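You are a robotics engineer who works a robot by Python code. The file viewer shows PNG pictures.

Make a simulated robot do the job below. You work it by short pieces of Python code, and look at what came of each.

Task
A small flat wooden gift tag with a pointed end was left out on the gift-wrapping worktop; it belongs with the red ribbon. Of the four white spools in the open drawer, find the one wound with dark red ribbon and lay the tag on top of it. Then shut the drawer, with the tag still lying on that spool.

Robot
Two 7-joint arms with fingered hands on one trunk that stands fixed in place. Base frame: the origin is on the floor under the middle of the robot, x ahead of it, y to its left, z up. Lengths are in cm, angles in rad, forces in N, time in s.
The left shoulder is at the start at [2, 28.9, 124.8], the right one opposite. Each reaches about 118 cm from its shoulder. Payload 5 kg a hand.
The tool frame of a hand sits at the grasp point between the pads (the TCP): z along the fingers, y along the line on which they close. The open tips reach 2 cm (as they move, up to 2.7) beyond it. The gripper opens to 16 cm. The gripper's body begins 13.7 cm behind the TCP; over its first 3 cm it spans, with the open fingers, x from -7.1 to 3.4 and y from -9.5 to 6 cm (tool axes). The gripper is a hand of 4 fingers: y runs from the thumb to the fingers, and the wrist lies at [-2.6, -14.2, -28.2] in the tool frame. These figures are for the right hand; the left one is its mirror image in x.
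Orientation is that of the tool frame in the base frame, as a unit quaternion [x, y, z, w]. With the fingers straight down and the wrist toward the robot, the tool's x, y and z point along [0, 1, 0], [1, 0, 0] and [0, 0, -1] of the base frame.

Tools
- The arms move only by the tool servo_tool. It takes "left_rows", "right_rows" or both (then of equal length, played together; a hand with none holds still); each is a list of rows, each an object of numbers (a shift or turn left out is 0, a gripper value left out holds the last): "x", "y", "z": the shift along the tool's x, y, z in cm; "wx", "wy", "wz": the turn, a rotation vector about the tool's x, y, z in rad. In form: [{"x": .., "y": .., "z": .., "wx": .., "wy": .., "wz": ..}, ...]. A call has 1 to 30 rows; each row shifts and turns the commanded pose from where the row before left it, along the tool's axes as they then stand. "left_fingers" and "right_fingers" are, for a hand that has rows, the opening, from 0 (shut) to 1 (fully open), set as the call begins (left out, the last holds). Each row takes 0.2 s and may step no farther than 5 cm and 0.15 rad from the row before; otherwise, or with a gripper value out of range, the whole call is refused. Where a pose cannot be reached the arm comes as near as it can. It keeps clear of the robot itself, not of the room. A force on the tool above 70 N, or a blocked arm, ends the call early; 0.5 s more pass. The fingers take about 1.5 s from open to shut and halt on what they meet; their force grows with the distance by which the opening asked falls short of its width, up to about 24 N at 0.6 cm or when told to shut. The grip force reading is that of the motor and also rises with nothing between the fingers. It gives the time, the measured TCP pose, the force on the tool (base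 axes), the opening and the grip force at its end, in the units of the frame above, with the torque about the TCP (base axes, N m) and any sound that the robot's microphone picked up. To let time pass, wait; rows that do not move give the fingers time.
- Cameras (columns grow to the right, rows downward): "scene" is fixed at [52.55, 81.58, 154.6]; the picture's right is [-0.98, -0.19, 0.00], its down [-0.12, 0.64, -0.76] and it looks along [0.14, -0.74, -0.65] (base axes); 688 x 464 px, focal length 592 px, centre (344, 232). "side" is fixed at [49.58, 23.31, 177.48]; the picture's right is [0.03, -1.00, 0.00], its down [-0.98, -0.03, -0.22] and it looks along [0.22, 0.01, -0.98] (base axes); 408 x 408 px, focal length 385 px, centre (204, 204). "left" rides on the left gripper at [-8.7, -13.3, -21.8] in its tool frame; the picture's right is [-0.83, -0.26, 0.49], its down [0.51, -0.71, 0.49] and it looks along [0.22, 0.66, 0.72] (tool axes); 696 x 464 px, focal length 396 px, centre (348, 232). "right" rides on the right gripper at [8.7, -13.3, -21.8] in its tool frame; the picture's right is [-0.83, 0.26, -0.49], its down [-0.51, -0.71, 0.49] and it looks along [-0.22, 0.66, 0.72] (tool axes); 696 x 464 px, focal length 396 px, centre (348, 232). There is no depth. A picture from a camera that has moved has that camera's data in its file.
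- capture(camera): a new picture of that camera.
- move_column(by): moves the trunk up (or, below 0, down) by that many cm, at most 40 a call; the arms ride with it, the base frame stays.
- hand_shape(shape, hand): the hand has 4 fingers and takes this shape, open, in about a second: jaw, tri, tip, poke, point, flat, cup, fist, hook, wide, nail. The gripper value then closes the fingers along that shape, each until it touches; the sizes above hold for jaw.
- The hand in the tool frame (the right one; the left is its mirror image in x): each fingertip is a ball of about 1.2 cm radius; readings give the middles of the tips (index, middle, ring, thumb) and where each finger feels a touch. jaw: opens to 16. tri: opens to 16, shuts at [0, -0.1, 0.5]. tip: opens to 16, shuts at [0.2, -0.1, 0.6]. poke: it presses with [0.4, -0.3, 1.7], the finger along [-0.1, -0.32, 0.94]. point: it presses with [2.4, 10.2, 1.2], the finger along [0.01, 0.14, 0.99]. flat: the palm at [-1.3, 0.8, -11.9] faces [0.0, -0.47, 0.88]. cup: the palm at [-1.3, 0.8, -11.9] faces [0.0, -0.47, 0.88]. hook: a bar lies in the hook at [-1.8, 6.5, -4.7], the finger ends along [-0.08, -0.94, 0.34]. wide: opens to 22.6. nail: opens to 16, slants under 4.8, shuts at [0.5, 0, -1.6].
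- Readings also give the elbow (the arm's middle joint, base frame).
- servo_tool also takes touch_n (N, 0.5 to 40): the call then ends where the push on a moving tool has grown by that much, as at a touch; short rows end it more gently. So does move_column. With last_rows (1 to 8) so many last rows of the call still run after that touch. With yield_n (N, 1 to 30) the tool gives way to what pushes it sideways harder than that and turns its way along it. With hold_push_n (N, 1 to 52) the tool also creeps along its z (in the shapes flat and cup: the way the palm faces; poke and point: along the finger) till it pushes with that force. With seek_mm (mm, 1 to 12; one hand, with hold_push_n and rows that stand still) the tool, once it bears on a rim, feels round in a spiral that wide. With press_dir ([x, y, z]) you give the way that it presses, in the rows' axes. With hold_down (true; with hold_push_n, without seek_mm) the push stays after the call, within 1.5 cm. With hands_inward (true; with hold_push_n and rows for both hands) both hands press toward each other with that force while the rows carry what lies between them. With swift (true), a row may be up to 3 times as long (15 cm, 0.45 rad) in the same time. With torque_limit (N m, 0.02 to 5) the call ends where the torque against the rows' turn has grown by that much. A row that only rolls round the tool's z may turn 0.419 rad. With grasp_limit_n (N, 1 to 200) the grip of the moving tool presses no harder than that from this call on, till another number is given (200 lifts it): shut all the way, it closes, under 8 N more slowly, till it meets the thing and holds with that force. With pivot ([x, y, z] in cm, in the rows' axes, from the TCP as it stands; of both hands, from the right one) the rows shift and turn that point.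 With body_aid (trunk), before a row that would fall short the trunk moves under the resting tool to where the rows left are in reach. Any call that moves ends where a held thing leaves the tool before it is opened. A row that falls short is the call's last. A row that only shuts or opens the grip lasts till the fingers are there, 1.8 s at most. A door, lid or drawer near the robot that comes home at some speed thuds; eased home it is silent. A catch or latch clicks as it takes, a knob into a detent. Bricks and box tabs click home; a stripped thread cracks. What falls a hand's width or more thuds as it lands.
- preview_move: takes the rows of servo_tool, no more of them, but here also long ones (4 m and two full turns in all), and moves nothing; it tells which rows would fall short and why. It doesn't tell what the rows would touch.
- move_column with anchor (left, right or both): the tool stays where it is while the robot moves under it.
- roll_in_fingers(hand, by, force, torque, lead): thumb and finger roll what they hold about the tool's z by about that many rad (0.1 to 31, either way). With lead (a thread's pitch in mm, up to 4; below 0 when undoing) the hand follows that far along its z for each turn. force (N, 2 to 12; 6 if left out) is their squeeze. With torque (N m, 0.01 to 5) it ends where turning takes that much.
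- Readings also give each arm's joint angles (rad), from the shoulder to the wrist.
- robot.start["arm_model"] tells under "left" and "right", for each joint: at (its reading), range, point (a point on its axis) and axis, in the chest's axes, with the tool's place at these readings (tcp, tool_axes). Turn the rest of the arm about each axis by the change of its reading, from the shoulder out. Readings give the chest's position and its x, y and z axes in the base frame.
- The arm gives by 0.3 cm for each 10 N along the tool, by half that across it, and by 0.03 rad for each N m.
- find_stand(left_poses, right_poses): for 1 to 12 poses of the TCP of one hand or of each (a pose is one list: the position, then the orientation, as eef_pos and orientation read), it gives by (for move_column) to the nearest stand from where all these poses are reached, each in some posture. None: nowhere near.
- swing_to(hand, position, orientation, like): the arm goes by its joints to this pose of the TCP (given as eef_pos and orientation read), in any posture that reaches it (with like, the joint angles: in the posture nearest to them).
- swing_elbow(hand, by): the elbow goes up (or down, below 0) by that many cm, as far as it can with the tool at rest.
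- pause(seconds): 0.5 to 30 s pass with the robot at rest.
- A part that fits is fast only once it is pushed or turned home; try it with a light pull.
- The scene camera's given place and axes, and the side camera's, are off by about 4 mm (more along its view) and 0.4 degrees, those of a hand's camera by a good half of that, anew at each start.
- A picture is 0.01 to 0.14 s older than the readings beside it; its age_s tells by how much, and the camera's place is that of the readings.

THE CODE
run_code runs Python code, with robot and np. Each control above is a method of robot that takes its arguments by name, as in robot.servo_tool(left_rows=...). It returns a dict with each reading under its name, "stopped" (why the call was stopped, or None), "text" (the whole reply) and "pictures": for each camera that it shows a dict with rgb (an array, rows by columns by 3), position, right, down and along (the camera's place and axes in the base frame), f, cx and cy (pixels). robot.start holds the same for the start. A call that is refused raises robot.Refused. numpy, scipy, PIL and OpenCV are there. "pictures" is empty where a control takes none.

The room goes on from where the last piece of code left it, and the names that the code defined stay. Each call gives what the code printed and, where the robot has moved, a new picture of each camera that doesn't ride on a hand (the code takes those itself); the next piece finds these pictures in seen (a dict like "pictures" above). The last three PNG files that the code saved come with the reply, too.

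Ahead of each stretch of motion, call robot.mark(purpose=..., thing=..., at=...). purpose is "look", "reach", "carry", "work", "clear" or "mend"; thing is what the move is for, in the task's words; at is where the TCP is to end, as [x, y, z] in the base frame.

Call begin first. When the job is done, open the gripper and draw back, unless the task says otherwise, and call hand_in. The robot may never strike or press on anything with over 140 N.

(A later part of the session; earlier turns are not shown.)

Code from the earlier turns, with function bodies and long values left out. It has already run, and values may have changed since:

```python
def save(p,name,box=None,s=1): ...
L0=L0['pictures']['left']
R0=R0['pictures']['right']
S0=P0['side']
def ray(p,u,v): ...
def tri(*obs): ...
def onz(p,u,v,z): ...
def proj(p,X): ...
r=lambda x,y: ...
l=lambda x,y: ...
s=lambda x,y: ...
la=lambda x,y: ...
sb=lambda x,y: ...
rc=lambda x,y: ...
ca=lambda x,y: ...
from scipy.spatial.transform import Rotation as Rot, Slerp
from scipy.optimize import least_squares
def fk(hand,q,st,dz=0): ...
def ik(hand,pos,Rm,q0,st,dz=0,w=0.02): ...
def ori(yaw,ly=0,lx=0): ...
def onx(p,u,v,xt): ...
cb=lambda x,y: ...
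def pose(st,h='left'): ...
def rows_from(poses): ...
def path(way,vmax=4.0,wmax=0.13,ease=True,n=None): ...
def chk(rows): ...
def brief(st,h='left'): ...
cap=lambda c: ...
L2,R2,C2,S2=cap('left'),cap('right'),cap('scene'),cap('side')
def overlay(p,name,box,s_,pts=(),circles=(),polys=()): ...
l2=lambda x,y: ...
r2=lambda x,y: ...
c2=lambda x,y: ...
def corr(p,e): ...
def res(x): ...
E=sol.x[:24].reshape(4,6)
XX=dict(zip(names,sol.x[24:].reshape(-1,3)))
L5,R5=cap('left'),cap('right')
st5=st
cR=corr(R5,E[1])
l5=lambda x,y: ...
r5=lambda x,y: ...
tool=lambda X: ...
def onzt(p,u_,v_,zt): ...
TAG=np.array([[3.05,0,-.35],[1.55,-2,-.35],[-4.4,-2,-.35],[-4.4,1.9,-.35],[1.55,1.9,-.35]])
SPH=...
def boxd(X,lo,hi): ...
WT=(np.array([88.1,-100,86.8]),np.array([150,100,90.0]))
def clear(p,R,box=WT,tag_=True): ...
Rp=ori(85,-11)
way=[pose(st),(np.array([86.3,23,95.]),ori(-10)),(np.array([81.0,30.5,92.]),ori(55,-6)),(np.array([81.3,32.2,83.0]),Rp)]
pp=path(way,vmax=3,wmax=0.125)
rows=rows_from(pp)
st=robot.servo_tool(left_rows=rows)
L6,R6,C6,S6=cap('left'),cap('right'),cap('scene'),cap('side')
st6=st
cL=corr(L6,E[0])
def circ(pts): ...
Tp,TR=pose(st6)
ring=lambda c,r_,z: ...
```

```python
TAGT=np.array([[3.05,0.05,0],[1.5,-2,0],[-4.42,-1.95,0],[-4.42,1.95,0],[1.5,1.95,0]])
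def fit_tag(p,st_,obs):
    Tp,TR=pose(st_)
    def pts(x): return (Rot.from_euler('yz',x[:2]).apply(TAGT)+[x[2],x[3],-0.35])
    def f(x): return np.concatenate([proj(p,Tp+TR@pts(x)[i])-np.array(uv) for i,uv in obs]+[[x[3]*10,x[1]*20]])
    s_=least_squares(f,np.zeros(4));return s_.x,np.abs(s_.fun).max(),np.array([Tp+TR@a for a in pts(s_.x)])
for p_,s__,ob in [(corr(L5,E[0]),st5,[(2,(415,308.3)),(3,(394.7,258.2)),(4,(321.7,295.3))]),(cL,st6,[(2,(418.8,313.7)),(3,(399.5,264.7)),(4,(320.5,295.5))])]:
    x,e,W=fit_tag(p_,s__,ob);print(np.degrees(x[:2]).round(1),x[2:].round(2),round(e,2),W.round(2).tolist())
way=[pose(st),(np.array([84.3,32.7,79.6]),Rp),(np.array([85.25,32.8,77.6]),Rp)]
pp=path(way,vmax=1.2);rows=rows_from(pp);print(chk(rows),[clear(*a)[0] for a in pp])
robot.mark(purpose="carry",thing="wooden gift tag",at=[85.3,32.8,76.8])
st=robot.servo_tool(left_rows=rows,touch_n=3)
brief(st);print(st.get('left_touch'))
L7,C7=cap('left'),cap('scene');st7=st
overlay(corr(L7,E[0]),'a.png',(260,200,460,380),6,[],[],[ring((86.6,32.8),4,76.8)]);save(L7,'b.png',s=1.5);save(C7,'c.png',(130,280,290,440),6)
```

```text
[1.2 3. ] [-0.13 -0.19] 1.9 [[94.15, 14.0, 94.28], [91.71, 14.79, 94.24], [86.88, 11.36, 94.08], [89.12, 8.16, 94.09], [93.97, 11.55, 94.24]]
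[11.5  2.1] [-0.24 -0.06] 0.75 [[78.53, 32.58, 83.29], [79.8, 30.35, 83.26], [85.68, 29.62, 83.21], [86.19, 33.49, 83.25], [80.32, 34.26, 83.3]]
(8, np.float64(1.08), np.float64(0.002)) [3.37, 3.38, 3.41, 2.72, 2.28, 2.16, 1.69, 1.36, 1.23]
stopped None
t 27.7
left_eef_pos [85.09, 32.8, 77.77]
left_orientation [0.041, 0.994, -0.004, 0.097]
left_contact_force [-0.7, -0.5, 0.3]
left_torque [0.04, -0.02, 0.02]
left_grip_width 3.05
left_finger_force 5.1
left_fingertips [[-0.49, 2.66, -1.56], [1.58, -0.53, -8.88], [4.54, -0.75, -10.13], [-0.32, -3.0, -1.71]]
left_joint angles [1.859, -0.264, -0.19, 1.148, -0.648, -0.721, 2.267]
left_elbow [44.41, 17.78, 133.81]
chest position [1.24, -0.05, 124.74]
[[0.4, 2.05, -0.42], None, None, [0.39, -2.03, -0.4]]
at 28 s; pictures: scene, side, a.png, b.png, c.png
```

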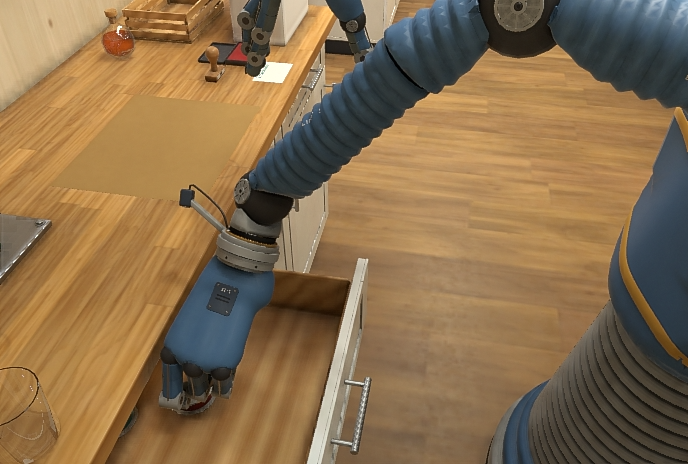

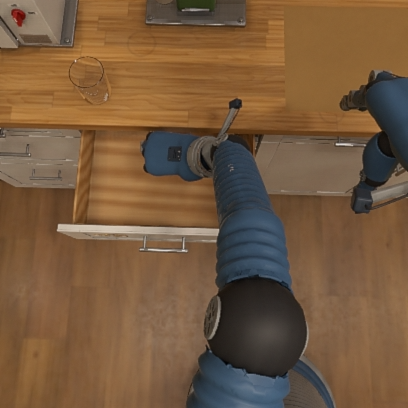

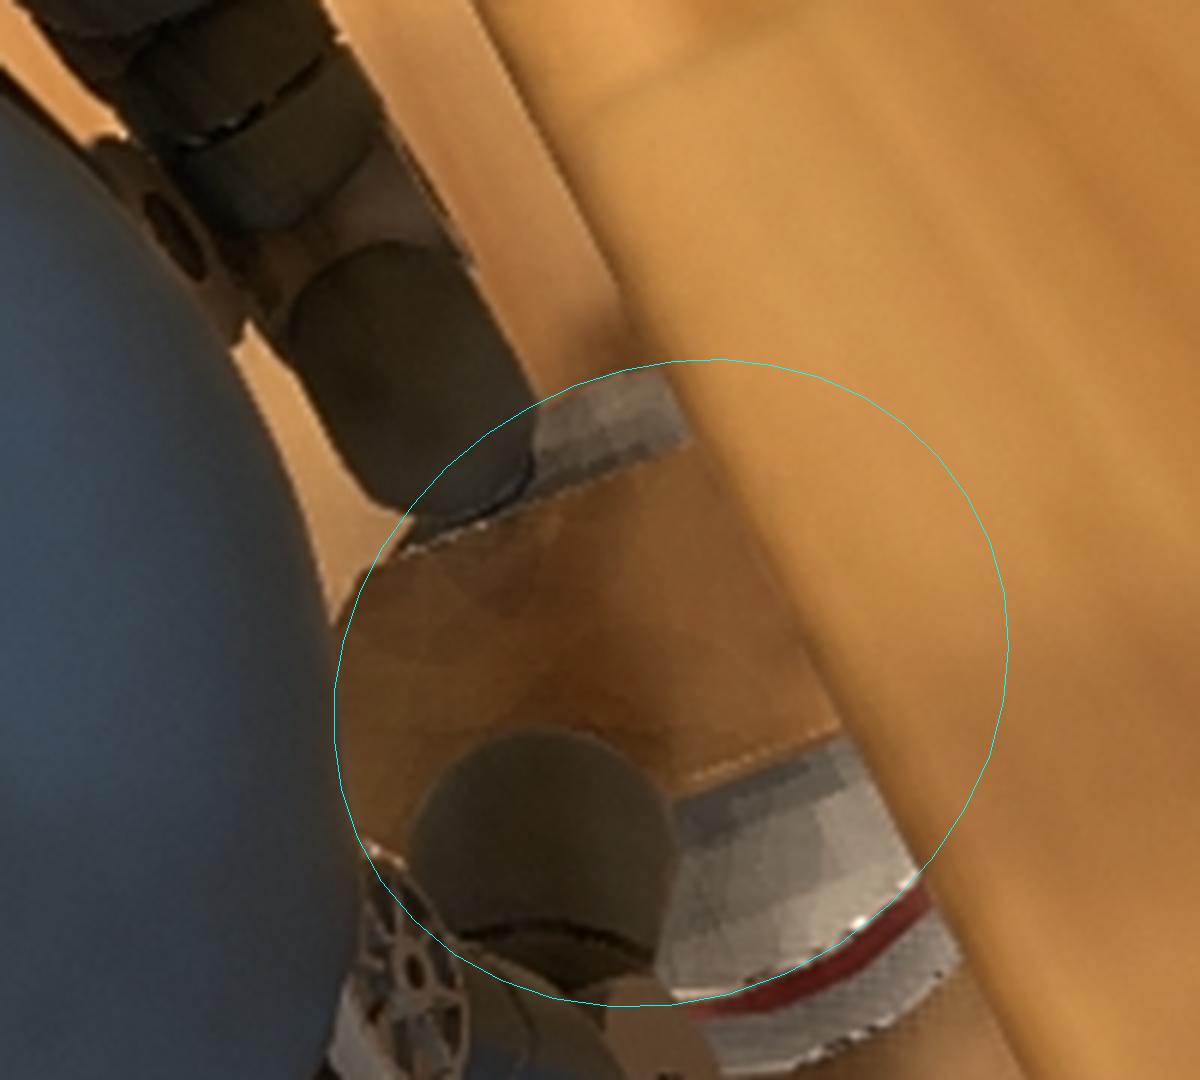

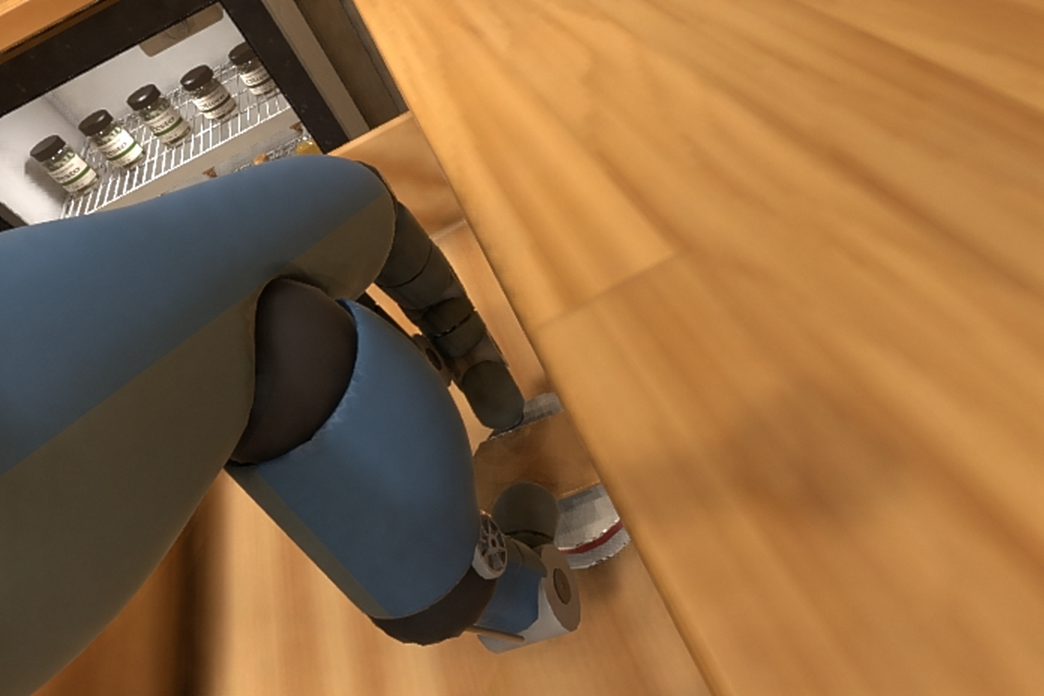

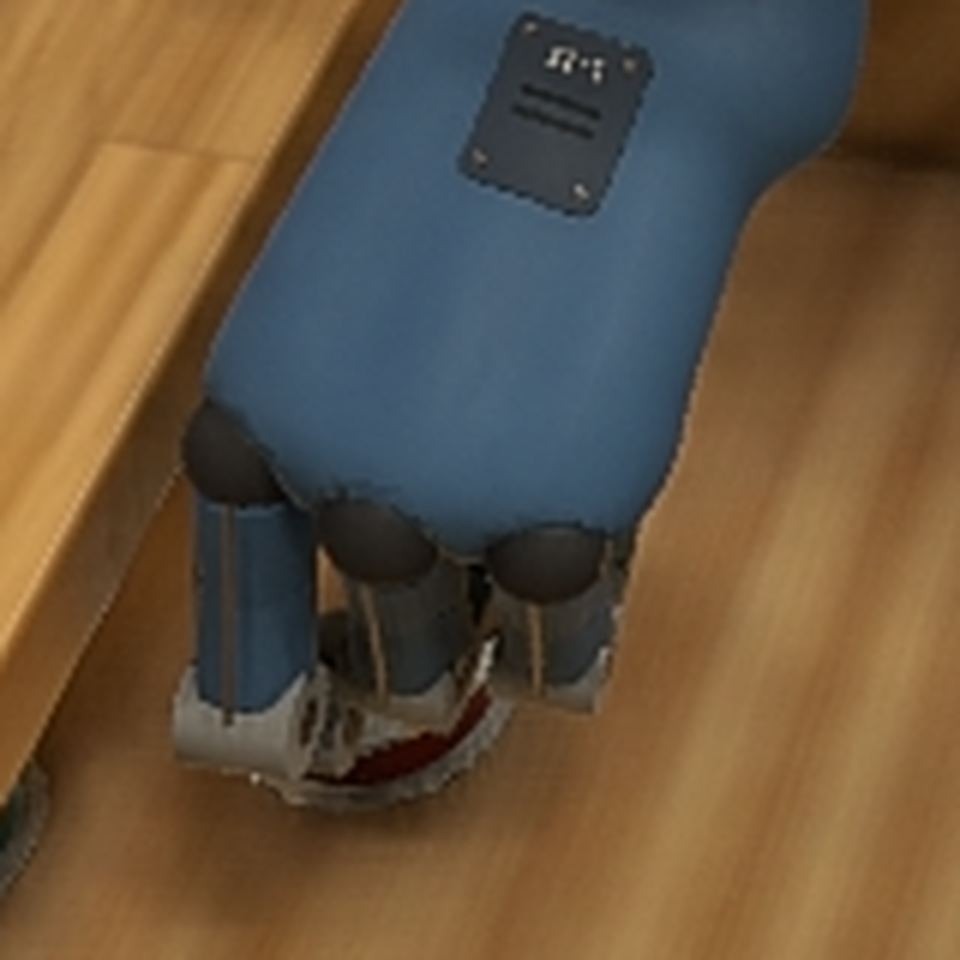

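```python
Tp,TR=pose(st)
pp=[(Tp+np.array(d),TR) for d in [(0,0,0),(.12,.08,-.3),(.22,.15,-.55),(.25,.18,-.75),(.25,.18,-.9),(.25,.18,-1.05),(.25,.18,-1.2),(.25,.18,-1.35),(.25,.18,-1.5),(.25,.18,-1.65)]]
st=robot.servo_tool(left_rows=rows_from(pp),touch_n=2)
print(st['text'])
L8=cap('left');st8=st
overlay(corr(L8,E[0]),'a.png',(260,200,460,380),6,[],[],[ring((86.6,32.8),4,76.8)])
```

```text
t: 29.8
left_eef_pos: [85.41, 32.89, 76.74]
left_orientation: [0.04, 0.995, -0.005, 0.093]
left_contact_force: [-0.4, 0.2, -0.3]
left_torque: [0.0, 0.0, 0.01]
left_grip_width: 3.12
left_finger_force: 4.9
left_shape: nail
left_fingertips: [[-0.49, 2.66, -1.56], [1.58, -0.53, -8.88], [4.54, -0.75, -10.13], [-0.23, -3.17, -1.7]]
left_touch: [[0.28, 1.95, -0.53], -, -, [0.34, -2.08, -0.39]]
left_joint angles: [1.829, -0.253, -0.19, 1.108, -0.642, -0.735, 2.25]
left_elbow: [44.92, 18.39, 132.48]
right_eef_pos: [73.67, -1.92, 114.45]
right_orientation: [0.707, 0.707, -0.001, 0.001]
right_contact_force: [-0.2, -0.8, 0.2]
right_torque: [0.03, 0.0, -0.01]
right_grip_width: 15.96
right_finger_force: 0.0
right_shape: jaw
right_fingertips: [[1.1, 9.17, 0.5], [-1.93, 9.18, 0.66], [-4.75, 9.31, -0.01], [0.01, -9.3, 0.34]]
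right_joint angles: [2.367, 0.23, 0.92, 1.634, 1.698, 0.949, -1.827]
right_elbow: [34.29, -36.45, 155.25]
left joints allow a turn about the tool's z of: [0.524, -0.524]
trunk travel left (down, up): [-25.0, 44.0]
chest position: [1.26, -0.05, 124.74]
chest axes: [[1.0, 0.0, -0.0091], [0.0, 1.0, -0.0003], [0.0091, 0.0003, 1.0]]
stopped in row 8 (left hand): the force on the tool changed by as much as was asked; the commanded pose now lies on the row's line, as far along as the tool got
at 30 s; pictures: scene, side, a.png
```

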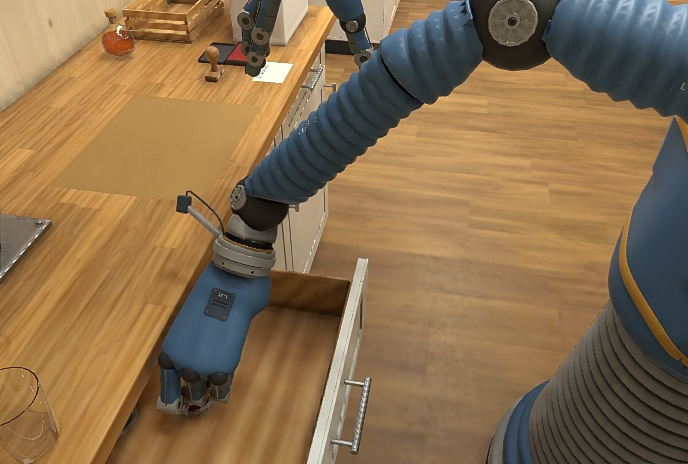

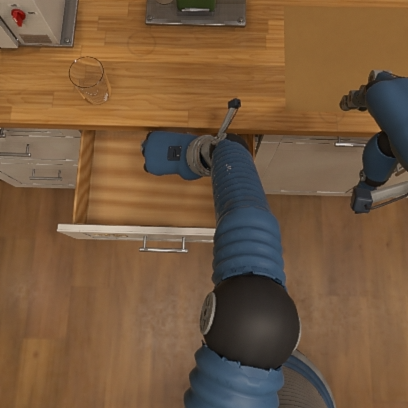

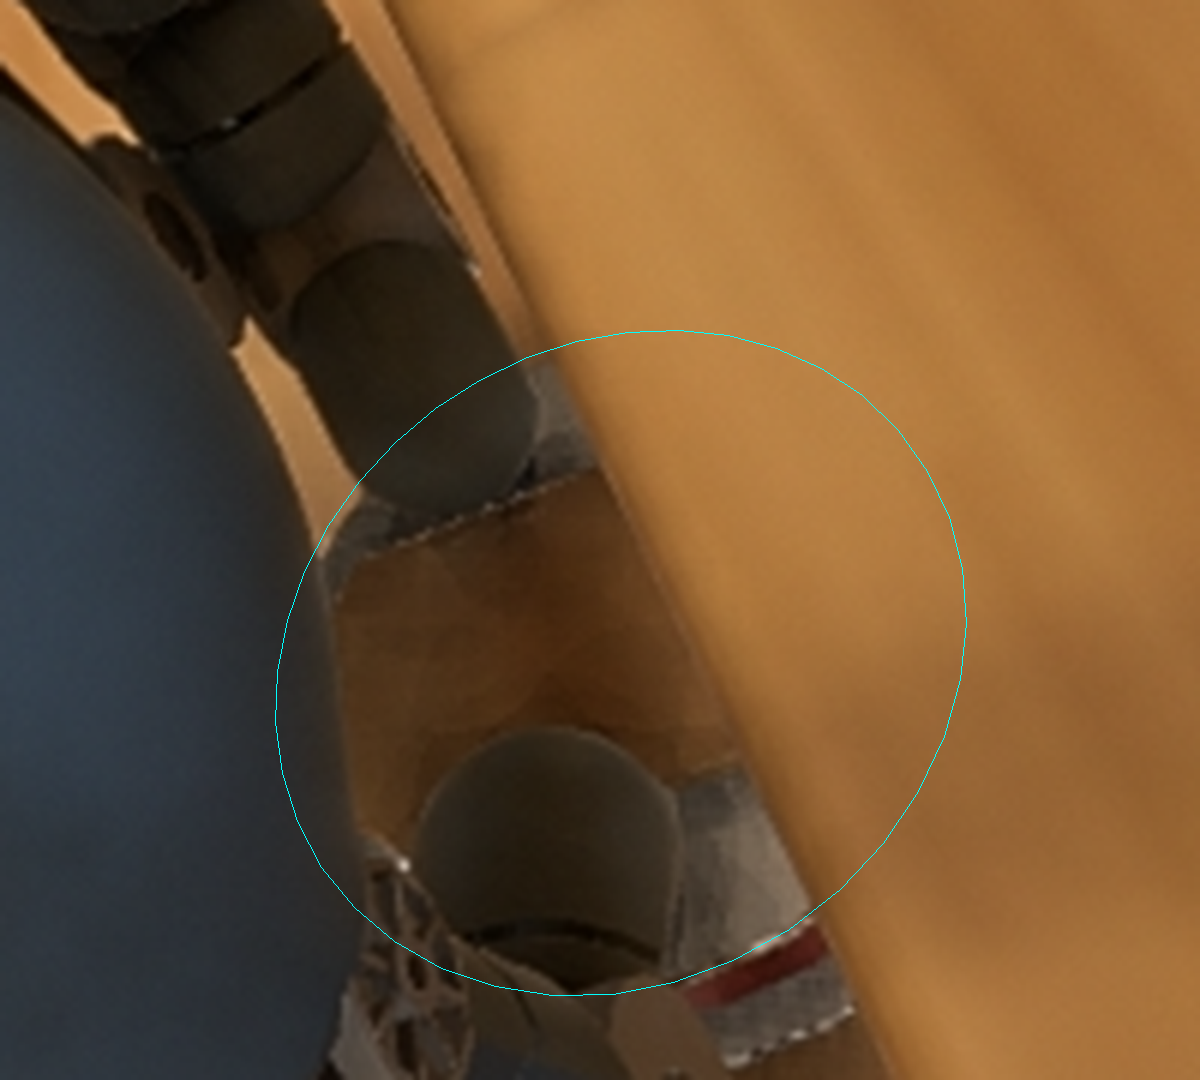

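```python
robot.mark(purpose="clear",thing="wooden gift tag",at=[70,33.5,96])
st=robot.servo_tool(left_rows=[{},{}],left_fingers=0.3)
brief(st);print(st.get('left_touch'))
L9=cap('left')
overlay(corr(L9,E[0]),'a.png',(260,200,460,380),5,[],[],[ring((86.6,32.8),4,76.8)])
Tp,TR=pose(st)
Rpush=ori(0,0,-60);print(Rpush.round(2))
mid=lambda t:Slerp([0,1],Rot.from_matrix([TR,Rpush]))(t).as_matrix()
wayA=[(Tp,TR),(Tp+[-0.25,0,1.5],TR),(np.array([82.3,33,84.]),TR),(np.array([77,33.3,91.5]),mid(0.15)),(np.array([68,33.5,96.]),mid(0.45))]
ppA=path(wayA,vmax=2.5,wmax=0.12);rowsA=rows_from(ppA);print(chk(rowsA),[clear(*a,tag_=False)[0] for a in ppA])
wayB=[wayA[-1],(np.array([56,33.2,93.]),mid(0.8)),(np.array([52,32.8,85.]),mid(0.97)),(np.array([54,32.5,80.2]),Rpush)]
ppB=path(wayB,vmax=4,wmax=0.14,ease=False)
allp=ppA+ppB[1:]+[(np.array([54+x,32.5,80.2]),Rpush) for x in (10,20,32)]
print(len(allp));print(robot.preview_move(left_rows=rows_from(allp[::2]+[allp[-1]]))['text'])
```

```text
stopped None
t 31.2
left_eef_pos [85.41, 32.89, 76.75]
left_orientation [0.04, 0.995, -0.005, 0.093]
left_contact_force [-0.9, 0.1, 0.3]
left_torque [0.03, 0.0, 0.01]
left_grip_width 4.81
left_finger_force 0.1
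left_fingertips [[-0.45, 3.61, -1.52], [1.62, -0.59, -7.45], [4.47, -1.06, -8.71], [-0.28, -3.81, -1.7]]
left_joint angles [1.829, -0.253, -0.19, 1.108, -0.642, -0.735, 2.251]
left_elbow [44.92, 18.39, 132.48]
chest position [1.25, -0.05, 124.74]
None
[[ 0.    0.5   0.87]
 [ 1.    0.    0.  ]
 [ 0.    0.87 -0.5 ]]
(14, np.float64(2.37), np.float64(0.109)) [0.98, 1.09, 1.5, 1.89, 2.99, 4.04, 5.15, 6.59, 8.42, 10.37, 12.47, 14.68, 16.96, 18.7, 19.51]
26
left hand would fall short: row 9, 10, 11, 12, 13 (row 9: joint 5, 7 at its end (1 is at the shoulder); short by 3.7 cm and 0.192 rad; another posture of the arm reaches the last pose; with body_aid the robot looks for a place from which the rows are in reach)
left fingertips at the last pose, as now bent (base frame): [[86.4, 32.2, 84.1], [79.2, 34.2, 83.3], [77.8, 37.1, 83.5], [82.6, 32.3, 77.7]]
at 31 s; pictures: scene, side, a.png
```

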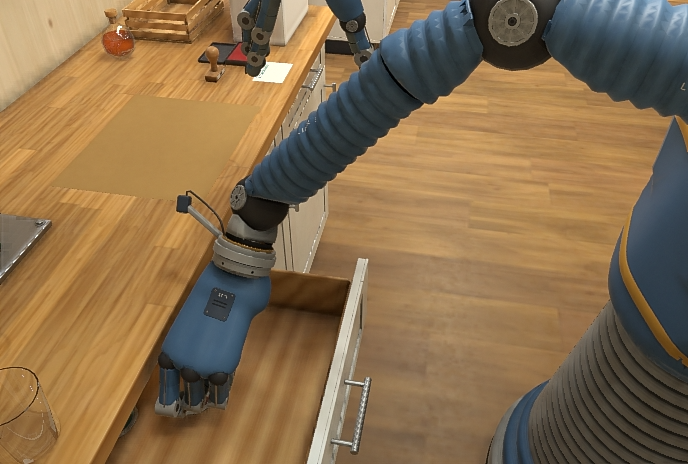

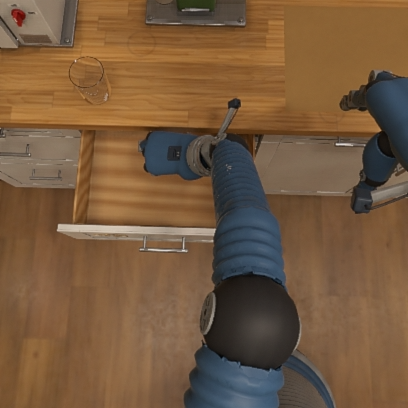

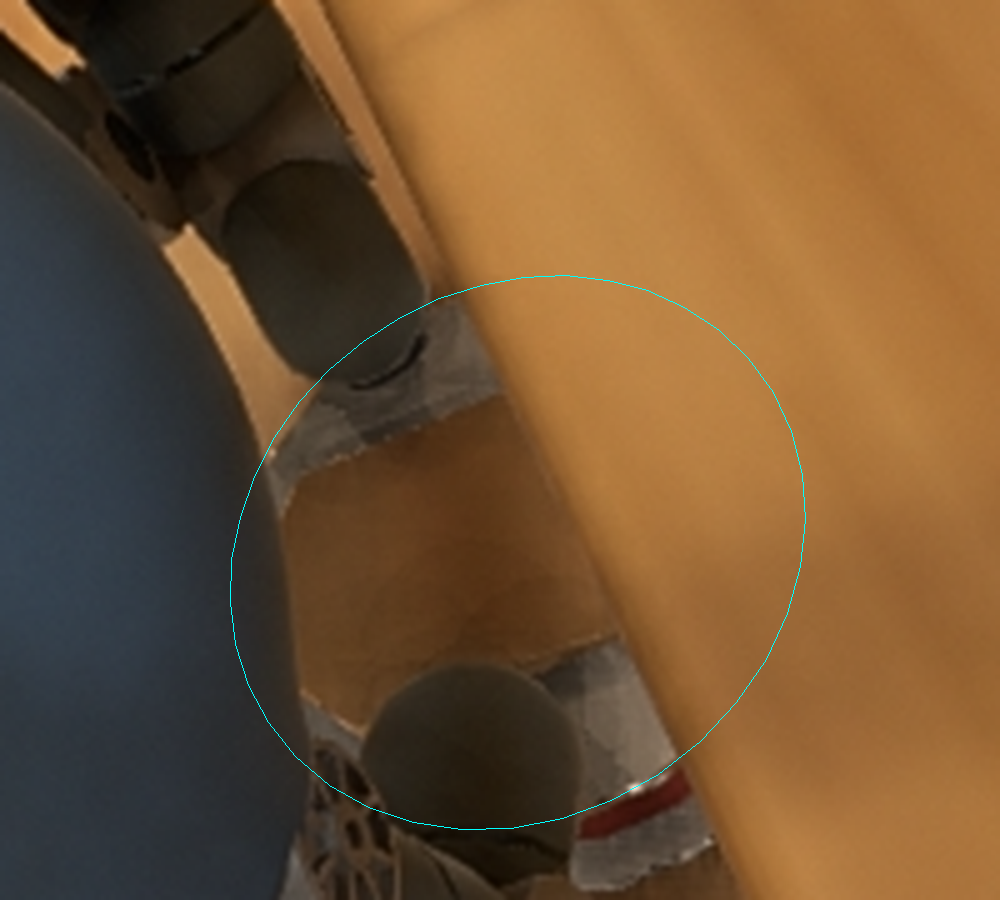

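```python
def sub(pp,n=28):
    idx=np.unique(np.round(np.linspace(0,len(pp)-1,min(n,len(pp)))).astype(int));return [pp[i] for i in idx]
cands={}
for nm,(y1,t1,y2,t2,yf,tf) in dict(a=(45,0,0,-10,0,-60),b=(45,0,-10,-10,0,-60),c=(45,0,10,-10,0,-50),d=(45,0,-20,-15,-10,-55)).items():
    Rf=ori(yf,0,tf)
    w=[(Tp,TR),(Tp+[-0.25,0,1.5],TR),(np.array([82.0,33,84.]),ori(80,-10)),(np.array([76,33.3,92.]),ori(y1,-5,t1)),(np.array([66,33.5,95.]),ori(y2,0,t2)),(np.array([55,33,90.]),ori(yf,0,tf*0.75)),(np.array([54,32.5,80.2]),Rf),(np.array([86,32.5,80.2]),Rf)]
    cands[nm]=w
    print(nm,robot.preview_move(left_rows=rows_from(sub(path(w,ease=False))))['text'])
```

```text
a left hand would fall short: row 16 (row 16: joint 4 at its end (1 is at the shoulder); short by 1.5 cm and 0.07 rad; another posture of the arm reaches the last pose; with body_aid the robot looks for a place from which the rows are in reach)
left fingertips at the last pose, as now bent (base frame): [[86.4, 32.2, 84.0], [79.2, 34.2, 83.3], [77.9, 37.1, 83.5], [82.6, 32.3, 77.7]]
b every row is in reach
left fingertips at the last pose, as now bent (base frame): [[86.4, 32.2, 84.1], [79.2, 34.2, 83.3], [77.9, 37.1, 83.5], [82.6, 32.3, 77.7]]
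c left hand would fall short: row 15, 16 (row 15: joint 4 at its end (1 is at the shoulder); short by 1.1 cm and 0.035 rad; another posture of the arm reaches the last pose; with body_aid the robot looks for a place from which the rows are in reach)
left fingertips at the last pose, as now bent (base frame): [[87.1, 32.2, 83.9], [79.9, 34.2, 84.4], [78.6, 37.1, 84.9], [82.2, 32.3, 78.3]]
d every row is in reach
left fingertips at the last pose, as now bent (base frame): [[86.7, 32.0, 84.0], [79.9, 35.3, 83.9], [79.1, 38.4, 84.2], [82.4, 32.9, 78.0]]
at 31 s; pictures: scene, side
```

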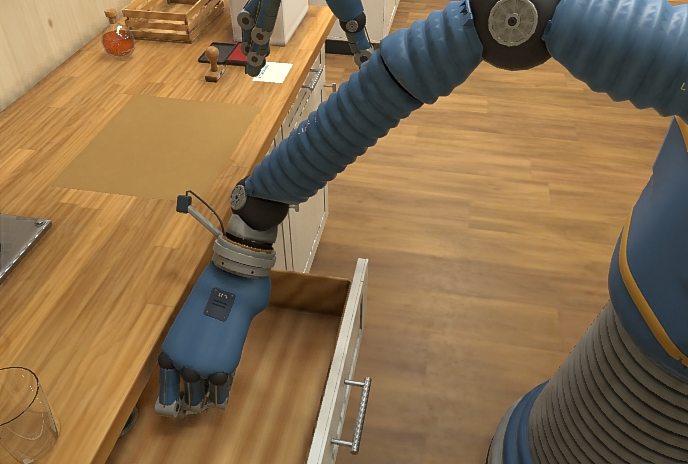

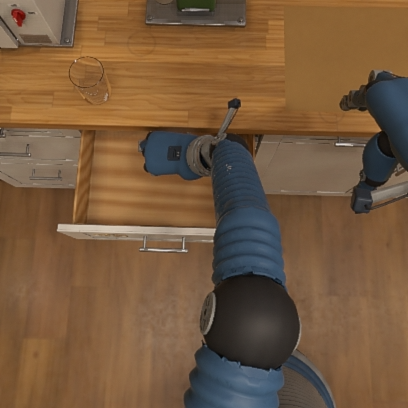

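```python
wayA=[(Tp,TR),(Tp+[-0.25,0,1.5],TR),(np.array([82.0,33,84.]),ori(80,-10)),(np.array([76,33.3,92.]),ori(45,-5)),(np.array([66,33.5,95.]),ori(-10,0,-10))]
ppA=path(wayA,vmax=2.5,wmax=0.125);rowsA=rows_from(ppA);print(chk(rowsA),[clear(*a,tag_=False)[0] for a in ppA])
print([ (a[0]-Tp).round(2).tolist() for a in ppA[:5]])
robot.mark(purpose="clear",thing="wooden gift tag",at=[66,33.5,95])
st=robot.servo_tool(left_rows=rowsA)
brief(st)
L10,R10,C10,S10=cap('left'),cap('right'),cap('scene'),cap('side');st10=st
save(L10,'a.png',s=1.6);save(C10,'b.png',(140,340,250,440),8);save(R10,'c.png',(0,160,110,260),8)
```

```text
(18, np.float64(2.54), np.float64(0.123)) [0.98, 1.1, 1.53, 1.79, 2.88, 3.34, 4.16, 5.31, 6.48, 7.62, 8.78, 10.0, 11.26, 12.51, 13.78, 15.09, 16.44, 17.47, 17.96]
[[0.0, 0.0, 0.0], [-0.12, 0.0, 0.86], [-0.61, 0.01, 2.61], [-1.82, 0.05, 4.84], [-3.18, 0.1, 6.9]]
stopped None
t 35.6
left_eef_pos [65.66, 33.73, 95.03]
left_orientation [0.763, 0.64, 0.056, 0.069]
left_contact_force [-1.0, 0.1, -0.5]
left_torque [0.0, 0.03, 0.01]
left_grip_width 4.8
left_finger_force 0.1
left_fingertips [[-0.45, 3.61, -1.52], [1.62, -0.59, -7.45], [4.47, -1.06, -8.71], [-0.28, -3.81, -1.7]]
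left_joint angles [2.429, -0.155, -0.38, 2.18, -0.791, 0.764, 0.663]
left_elbow [33.46, 23.24, 156.15]
chest position [0.83, 0.1, 124.76]
at 36 s; pictures: scene, side, a.png, b.png, c.png
```

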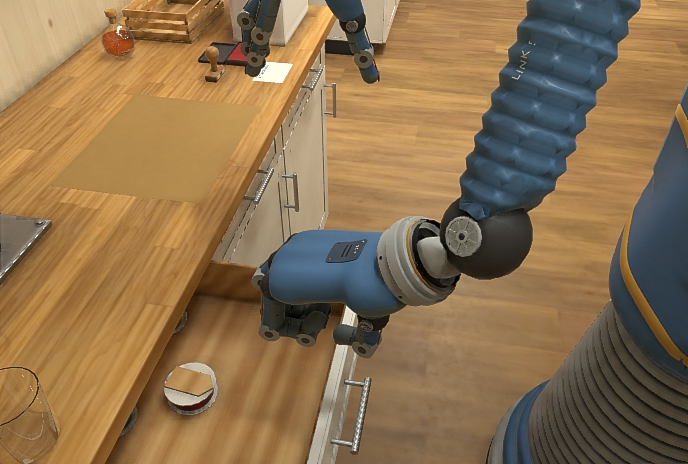

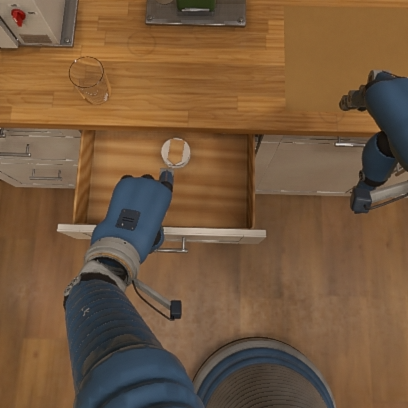

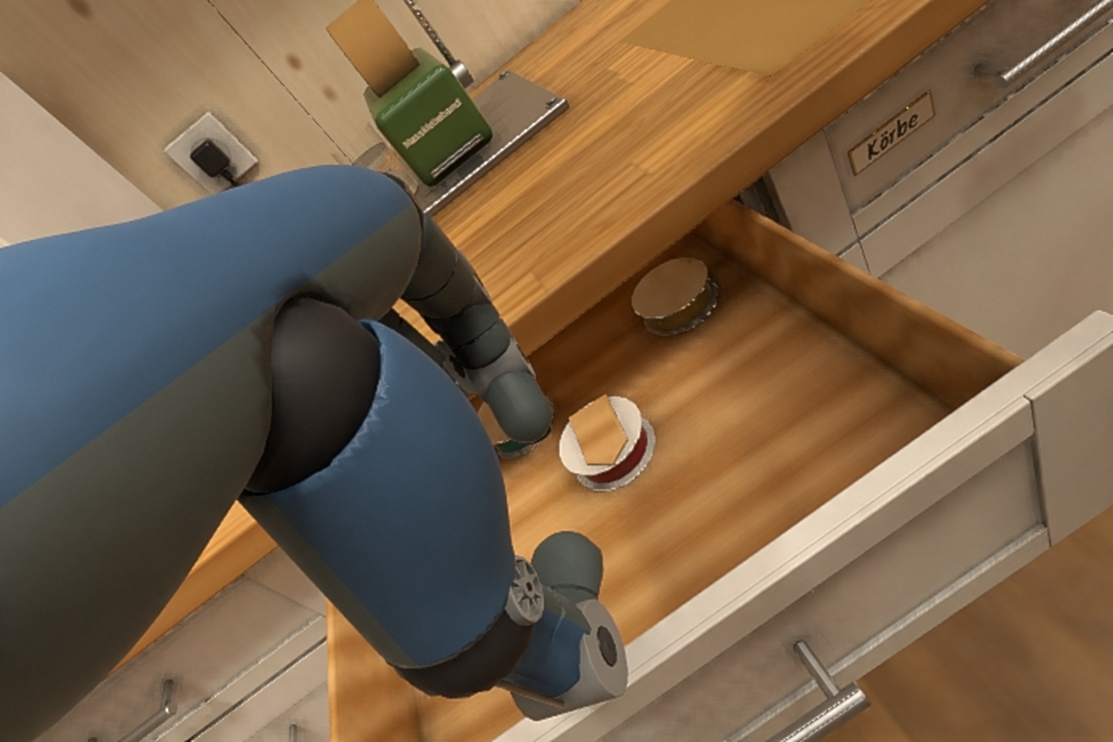

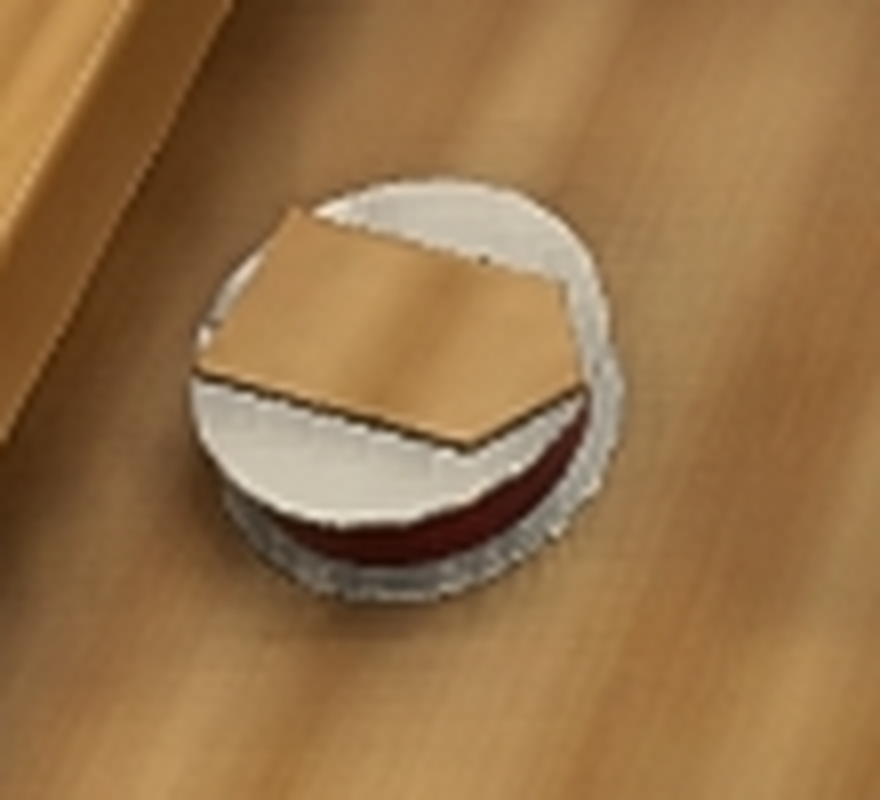

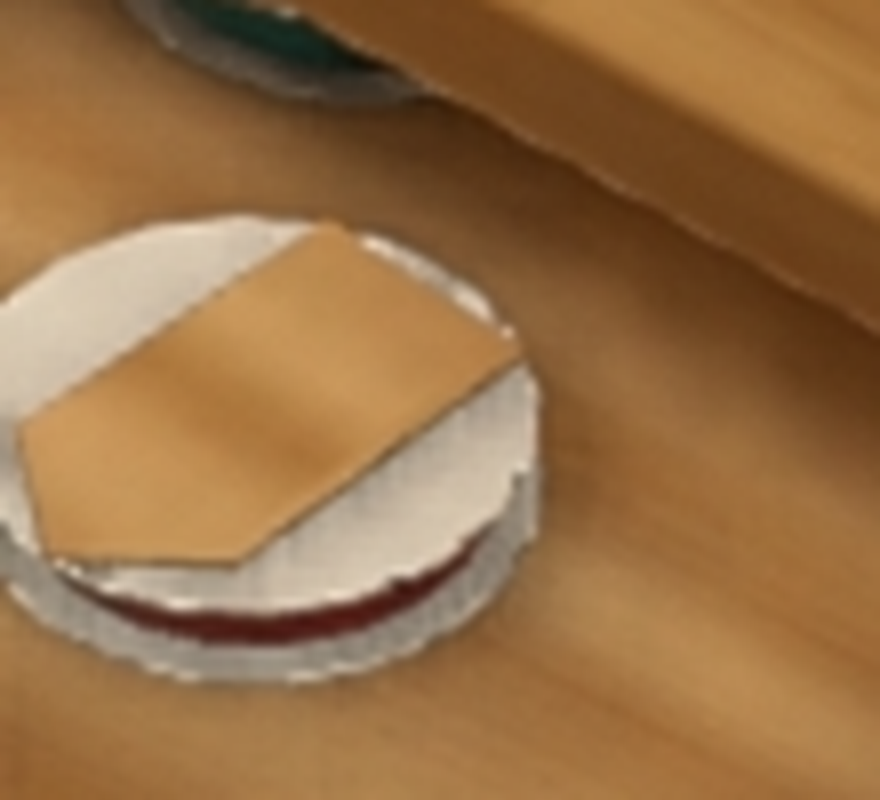

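```python
cL=corr(L10,E[0]);cC=corr(C10,E[3]);cS=corr(S0,E[2]);cL0=corr(L0,E[0])
print('right post root',tri((cL,800/1.6,648/1.6),(cL0,380+1192/4,290+243/4),(cS,45+692/5,205+163/5)))
print('right end',tri((cL,858/1.6,697/1.6),(cS,45+715/5,205+229/5),(cC,130+953/4,330+193/4)))
print('left end',tri((cL0,380+868/4,290+545/4),(cS,45+472/5,205+224/5),(cC,130+897/4,330+488/4)))
print('front top right front corner',tri((cL,1111/1.6,318/1.6),(cS,45+1106/5,205+159/5)))
# neighbouring shut drawer's handle end
print('neighbour handle end',tri((cL,1003/1.6,78/1.6),(corr(R0,E[1]),471/1.5,500/1.5),(corr(L2,E[0]),742/1.5,252/1.5)))
print('neighbour post root',tri((cL,980/1.6,70/1.6),(corr(R0,E[1]),487/1.5,483/1.5)))
Tp,TR=pose(st)
for yf,tf in [(0,-60),(-5,-55)]:
    Rf=ori(yf,0,tf)
    w=[(Tp,TR),(np.array([57,33.2,91.]),ori(-8,0,tf*0.62)),(np.array([54,32.7,84.]),ori(yf,0,tf*0.9)),(np.array([54.5,32.5,80.2]),Rf)]
    pp=path(w,vmax=3,wmax=0.12)+[(np.array([54.5+x,32.5,80.2]),Rf) for x in (4,8,12,16,20,24,28,32)]
    print(len(pp),robot.preview_move(left_rows=rows_from(pp))['text'])
```

```text
right post root (array([62.42, 29.39, 78.93]), [0.07, 0.03, 0.08])
right end (array([59.04, 28.27, 79.3 ]), [0.18, 0.13, 0.09])
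left end (array([59.  , 40.48, 79.42]), [0.05, 0.08, 0.06])
front top right front corner (array([62.49,  9.71, 86.94]), [0.47, 0.47])
neighbour handle end (array([ 89.28, -10.83,  79.24]), [0.1, 0.12, 0.13])
neighbour post root (array([ 92.43, -12.  ,  78.78]), [0.27, 0.27])
19 every row is in reach
left fingertips at the last pose, as now bent (base frame): [[87.2, 32.0, 84.0], [80.0, 34.0, 83.3], [78.6, 36.9, 83.5], [83.3, 32.1, 77.7]]
19 every row is in reach
left fingertips at the last pose, as now bent (base frame): [[87.5, 31.9, 84.0], [80.5, 34.6, 83.9], [79.4, 37.6, 84.2], [83.2, 32.4, 78.0]]
at 36 s; pictures: scene, side
```

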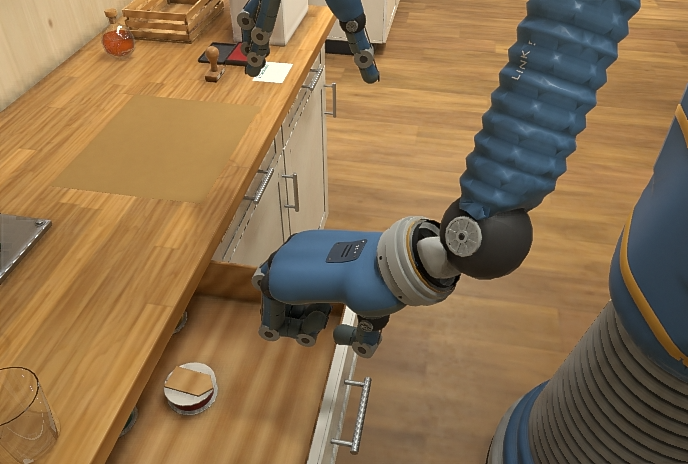

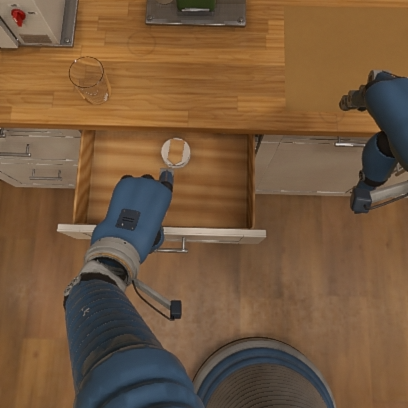

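```python
Rf=ori(0,0,-70)
def mkB(Tp,TR):
    w=[(Tp,TR),(np.array([57,33.4,91.]),ori(-8,0,-40)),(np.array([54,33.0,84.]),ori(-2,0,-62)),(np.array([54.6,33.0,80.0]),Rf)]
    return path(w,vmax=3,wmax=0.12)
pp=mkB(Tp,TR)
pv=robot.preview_move(left_rows=rows_from(pp+[(np.array([54.6+x,33,80.0]),Rf) for x in (4,8,12,16,20,24,28,33.5)]))['text'];print(pv)
if pv.startswith('every row'):
    robot.mark(purpose="reach",thing="drawer handle",at=[54.6,33.0,80.0])
    st=robot.hand_shape(shape='jaw',hand='left')
    rows=rows_from(mkB(*pose(st)));print(chk(rows))
    st=robot.servo_tool(left_rows=rows,left_fingers=0,grasp_limit_n=200)
    brief(st)
    L11,C11=cap('left'),cap('scene');st11=st
    Tp,TR=pose(st);tips=[Tp+TR@np.array(t) for t in st['left_fingertips']]
    overlay(corr(L11,E[0]),'a.png',(200,130,560,430),3.3,[],[(t,1.2) for t in tips],[[np.array([59.02,y,79.35]) for y in (28.27,40.5)]])
    overlay(corr(C11,E[3]),'b.png',(300,300,520,464),5,[],[(t,1.2) for t in tips],[[np.array([59.02,y,79.35]) for y in (28.27,40.5)]])
```

```text
every row is in reach
left fingertips at the last pose, as now bent (base frame): [[88.2, 32.5, 83.8], [81.2, 34.5, 81.9], [79.8, 37.4, 81.9], [85.4, 32.6, 76.9]]
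(11, np.float64(2.49), np.float64(0.117))
stopped None
t 40.9
left_eef_pos [54.62, 33.0, 79.96]
left_orientation [0.579, 0.579, 0.404, 0.407]
left_contact_force [0.0, -0.6, 0.6]
left_torque [0.02, 0.03, -0.01]
left_grip_width 3.9
left_finger_force 0.0
left_fingertips [[-1.09, 3.02, 0.6], [1.89, 2.7, 0.57], [4.74, 2.69, 0.03], [0.01, -3.62, 0.49]]
left_joint angles [1.145, 0.806, 0.581, 1.972, -1.143, 2.028, -0.782]
left_elbow [30.26, 59.84, 109.03]
chest position [0.95, 0.34, 124.95]
at 42 s; pictures: scene, side, a.png, b.png
```

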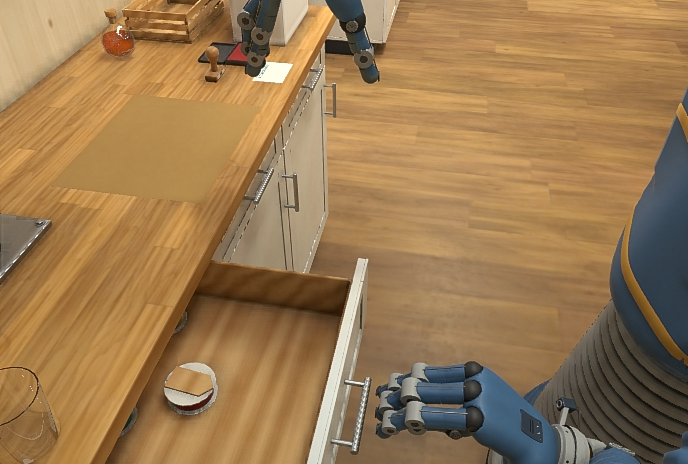

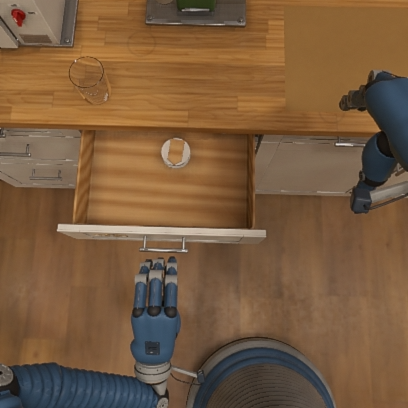

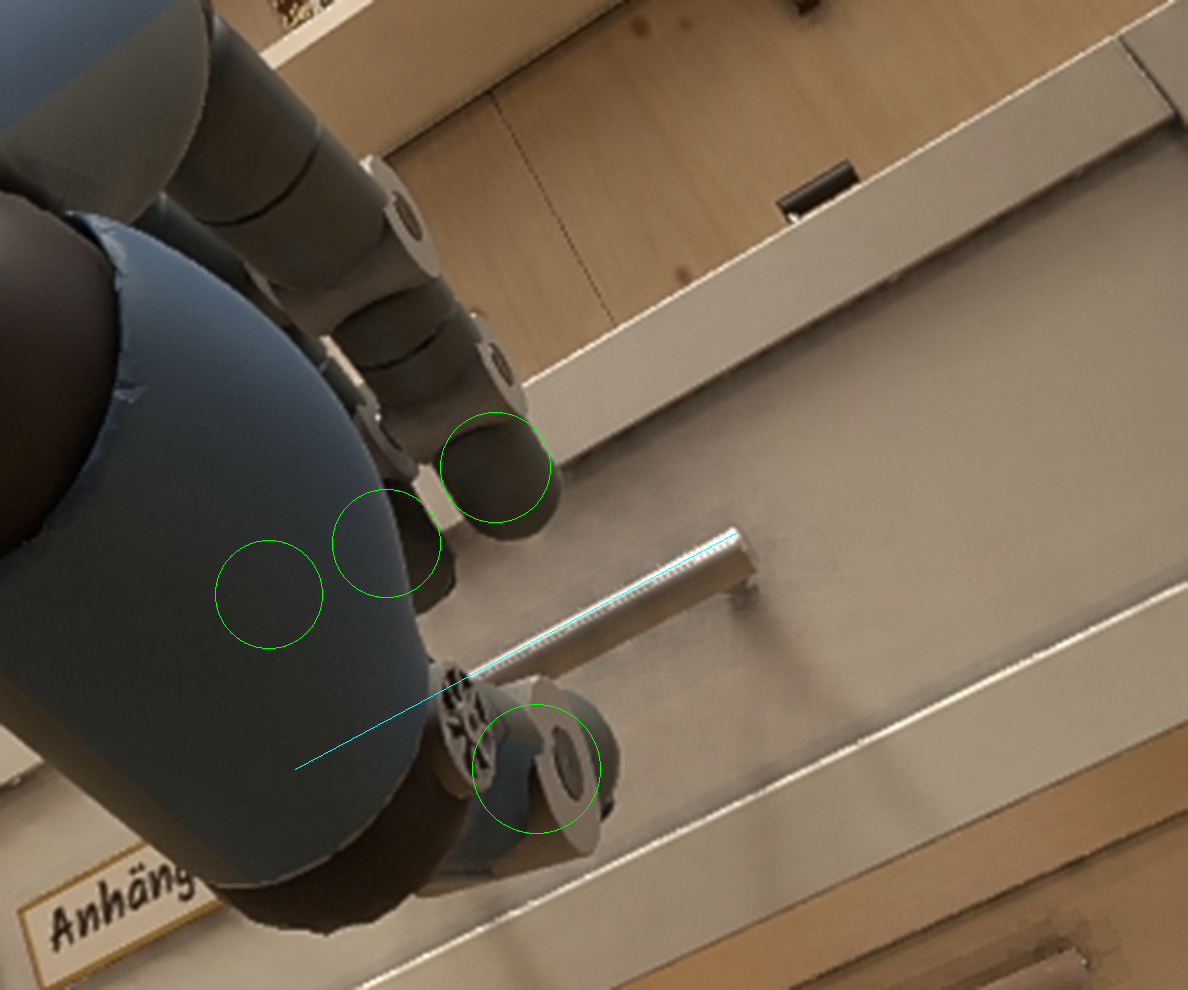

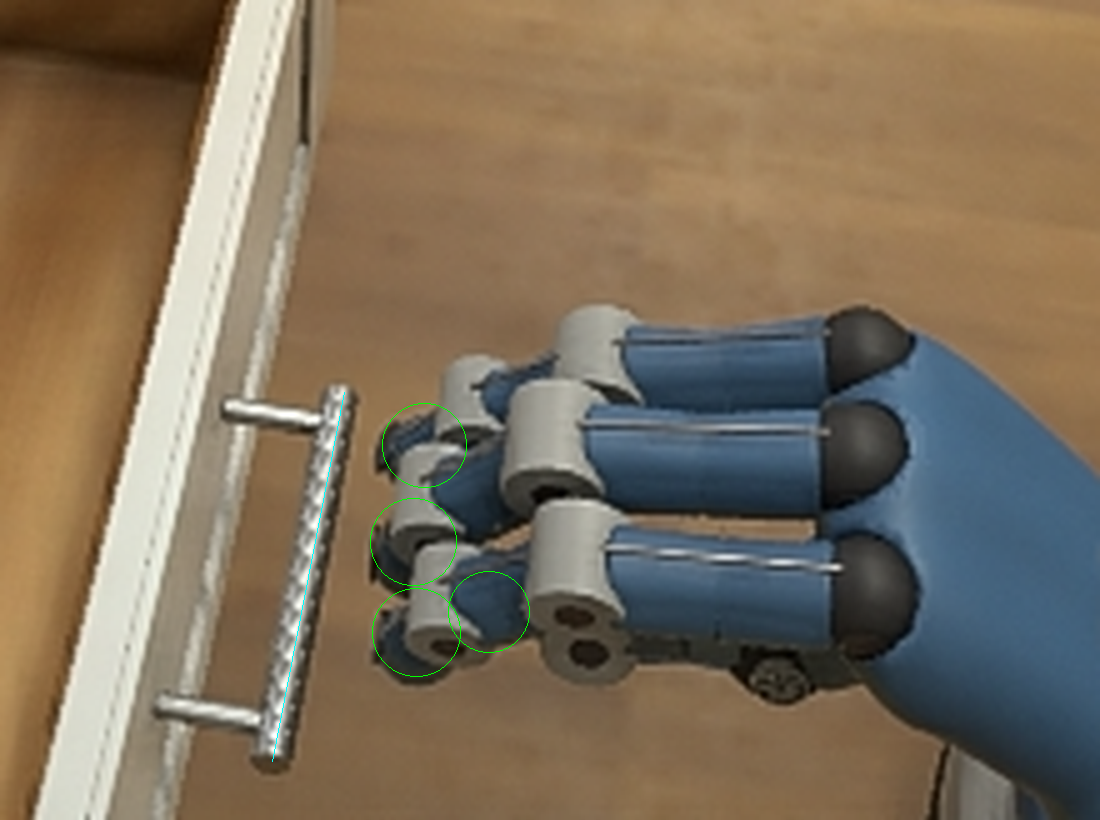

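```python
o=robot.capture(camera='left');print(o.keys());L12=o['pictures']['left'];C12=cap('scene');S12=cap('side')
cL=corr(L12,E[0]);cC=corr(C12,E[3])
def onX(p,u_,v_,x):
    o,d=ray(p,u_,v_);return (o+d*(x-o[0])/d[0]).round(2)
print('bar',onX(corr(L11,E[0]),200+745/3.3,130+550/3.3,59.0),onX(corr(L11,E[0]),200+600/3.3,130+625/3.3,59.0))
overlay(cL,'a.png',(200,130,560,430),3.3)
overlay(cC,'b.png',(340,340,520,464),6)
save(S12,'c.png',(120,230,200,350),8)
```

```text
dict_keys(['stopped', 'text', 'taken', 'pictures'])
bar [59.   28.31 78.94] [59.   32.04 78.98]
at 42 s; pictures: a.png, b.png, c.png
```

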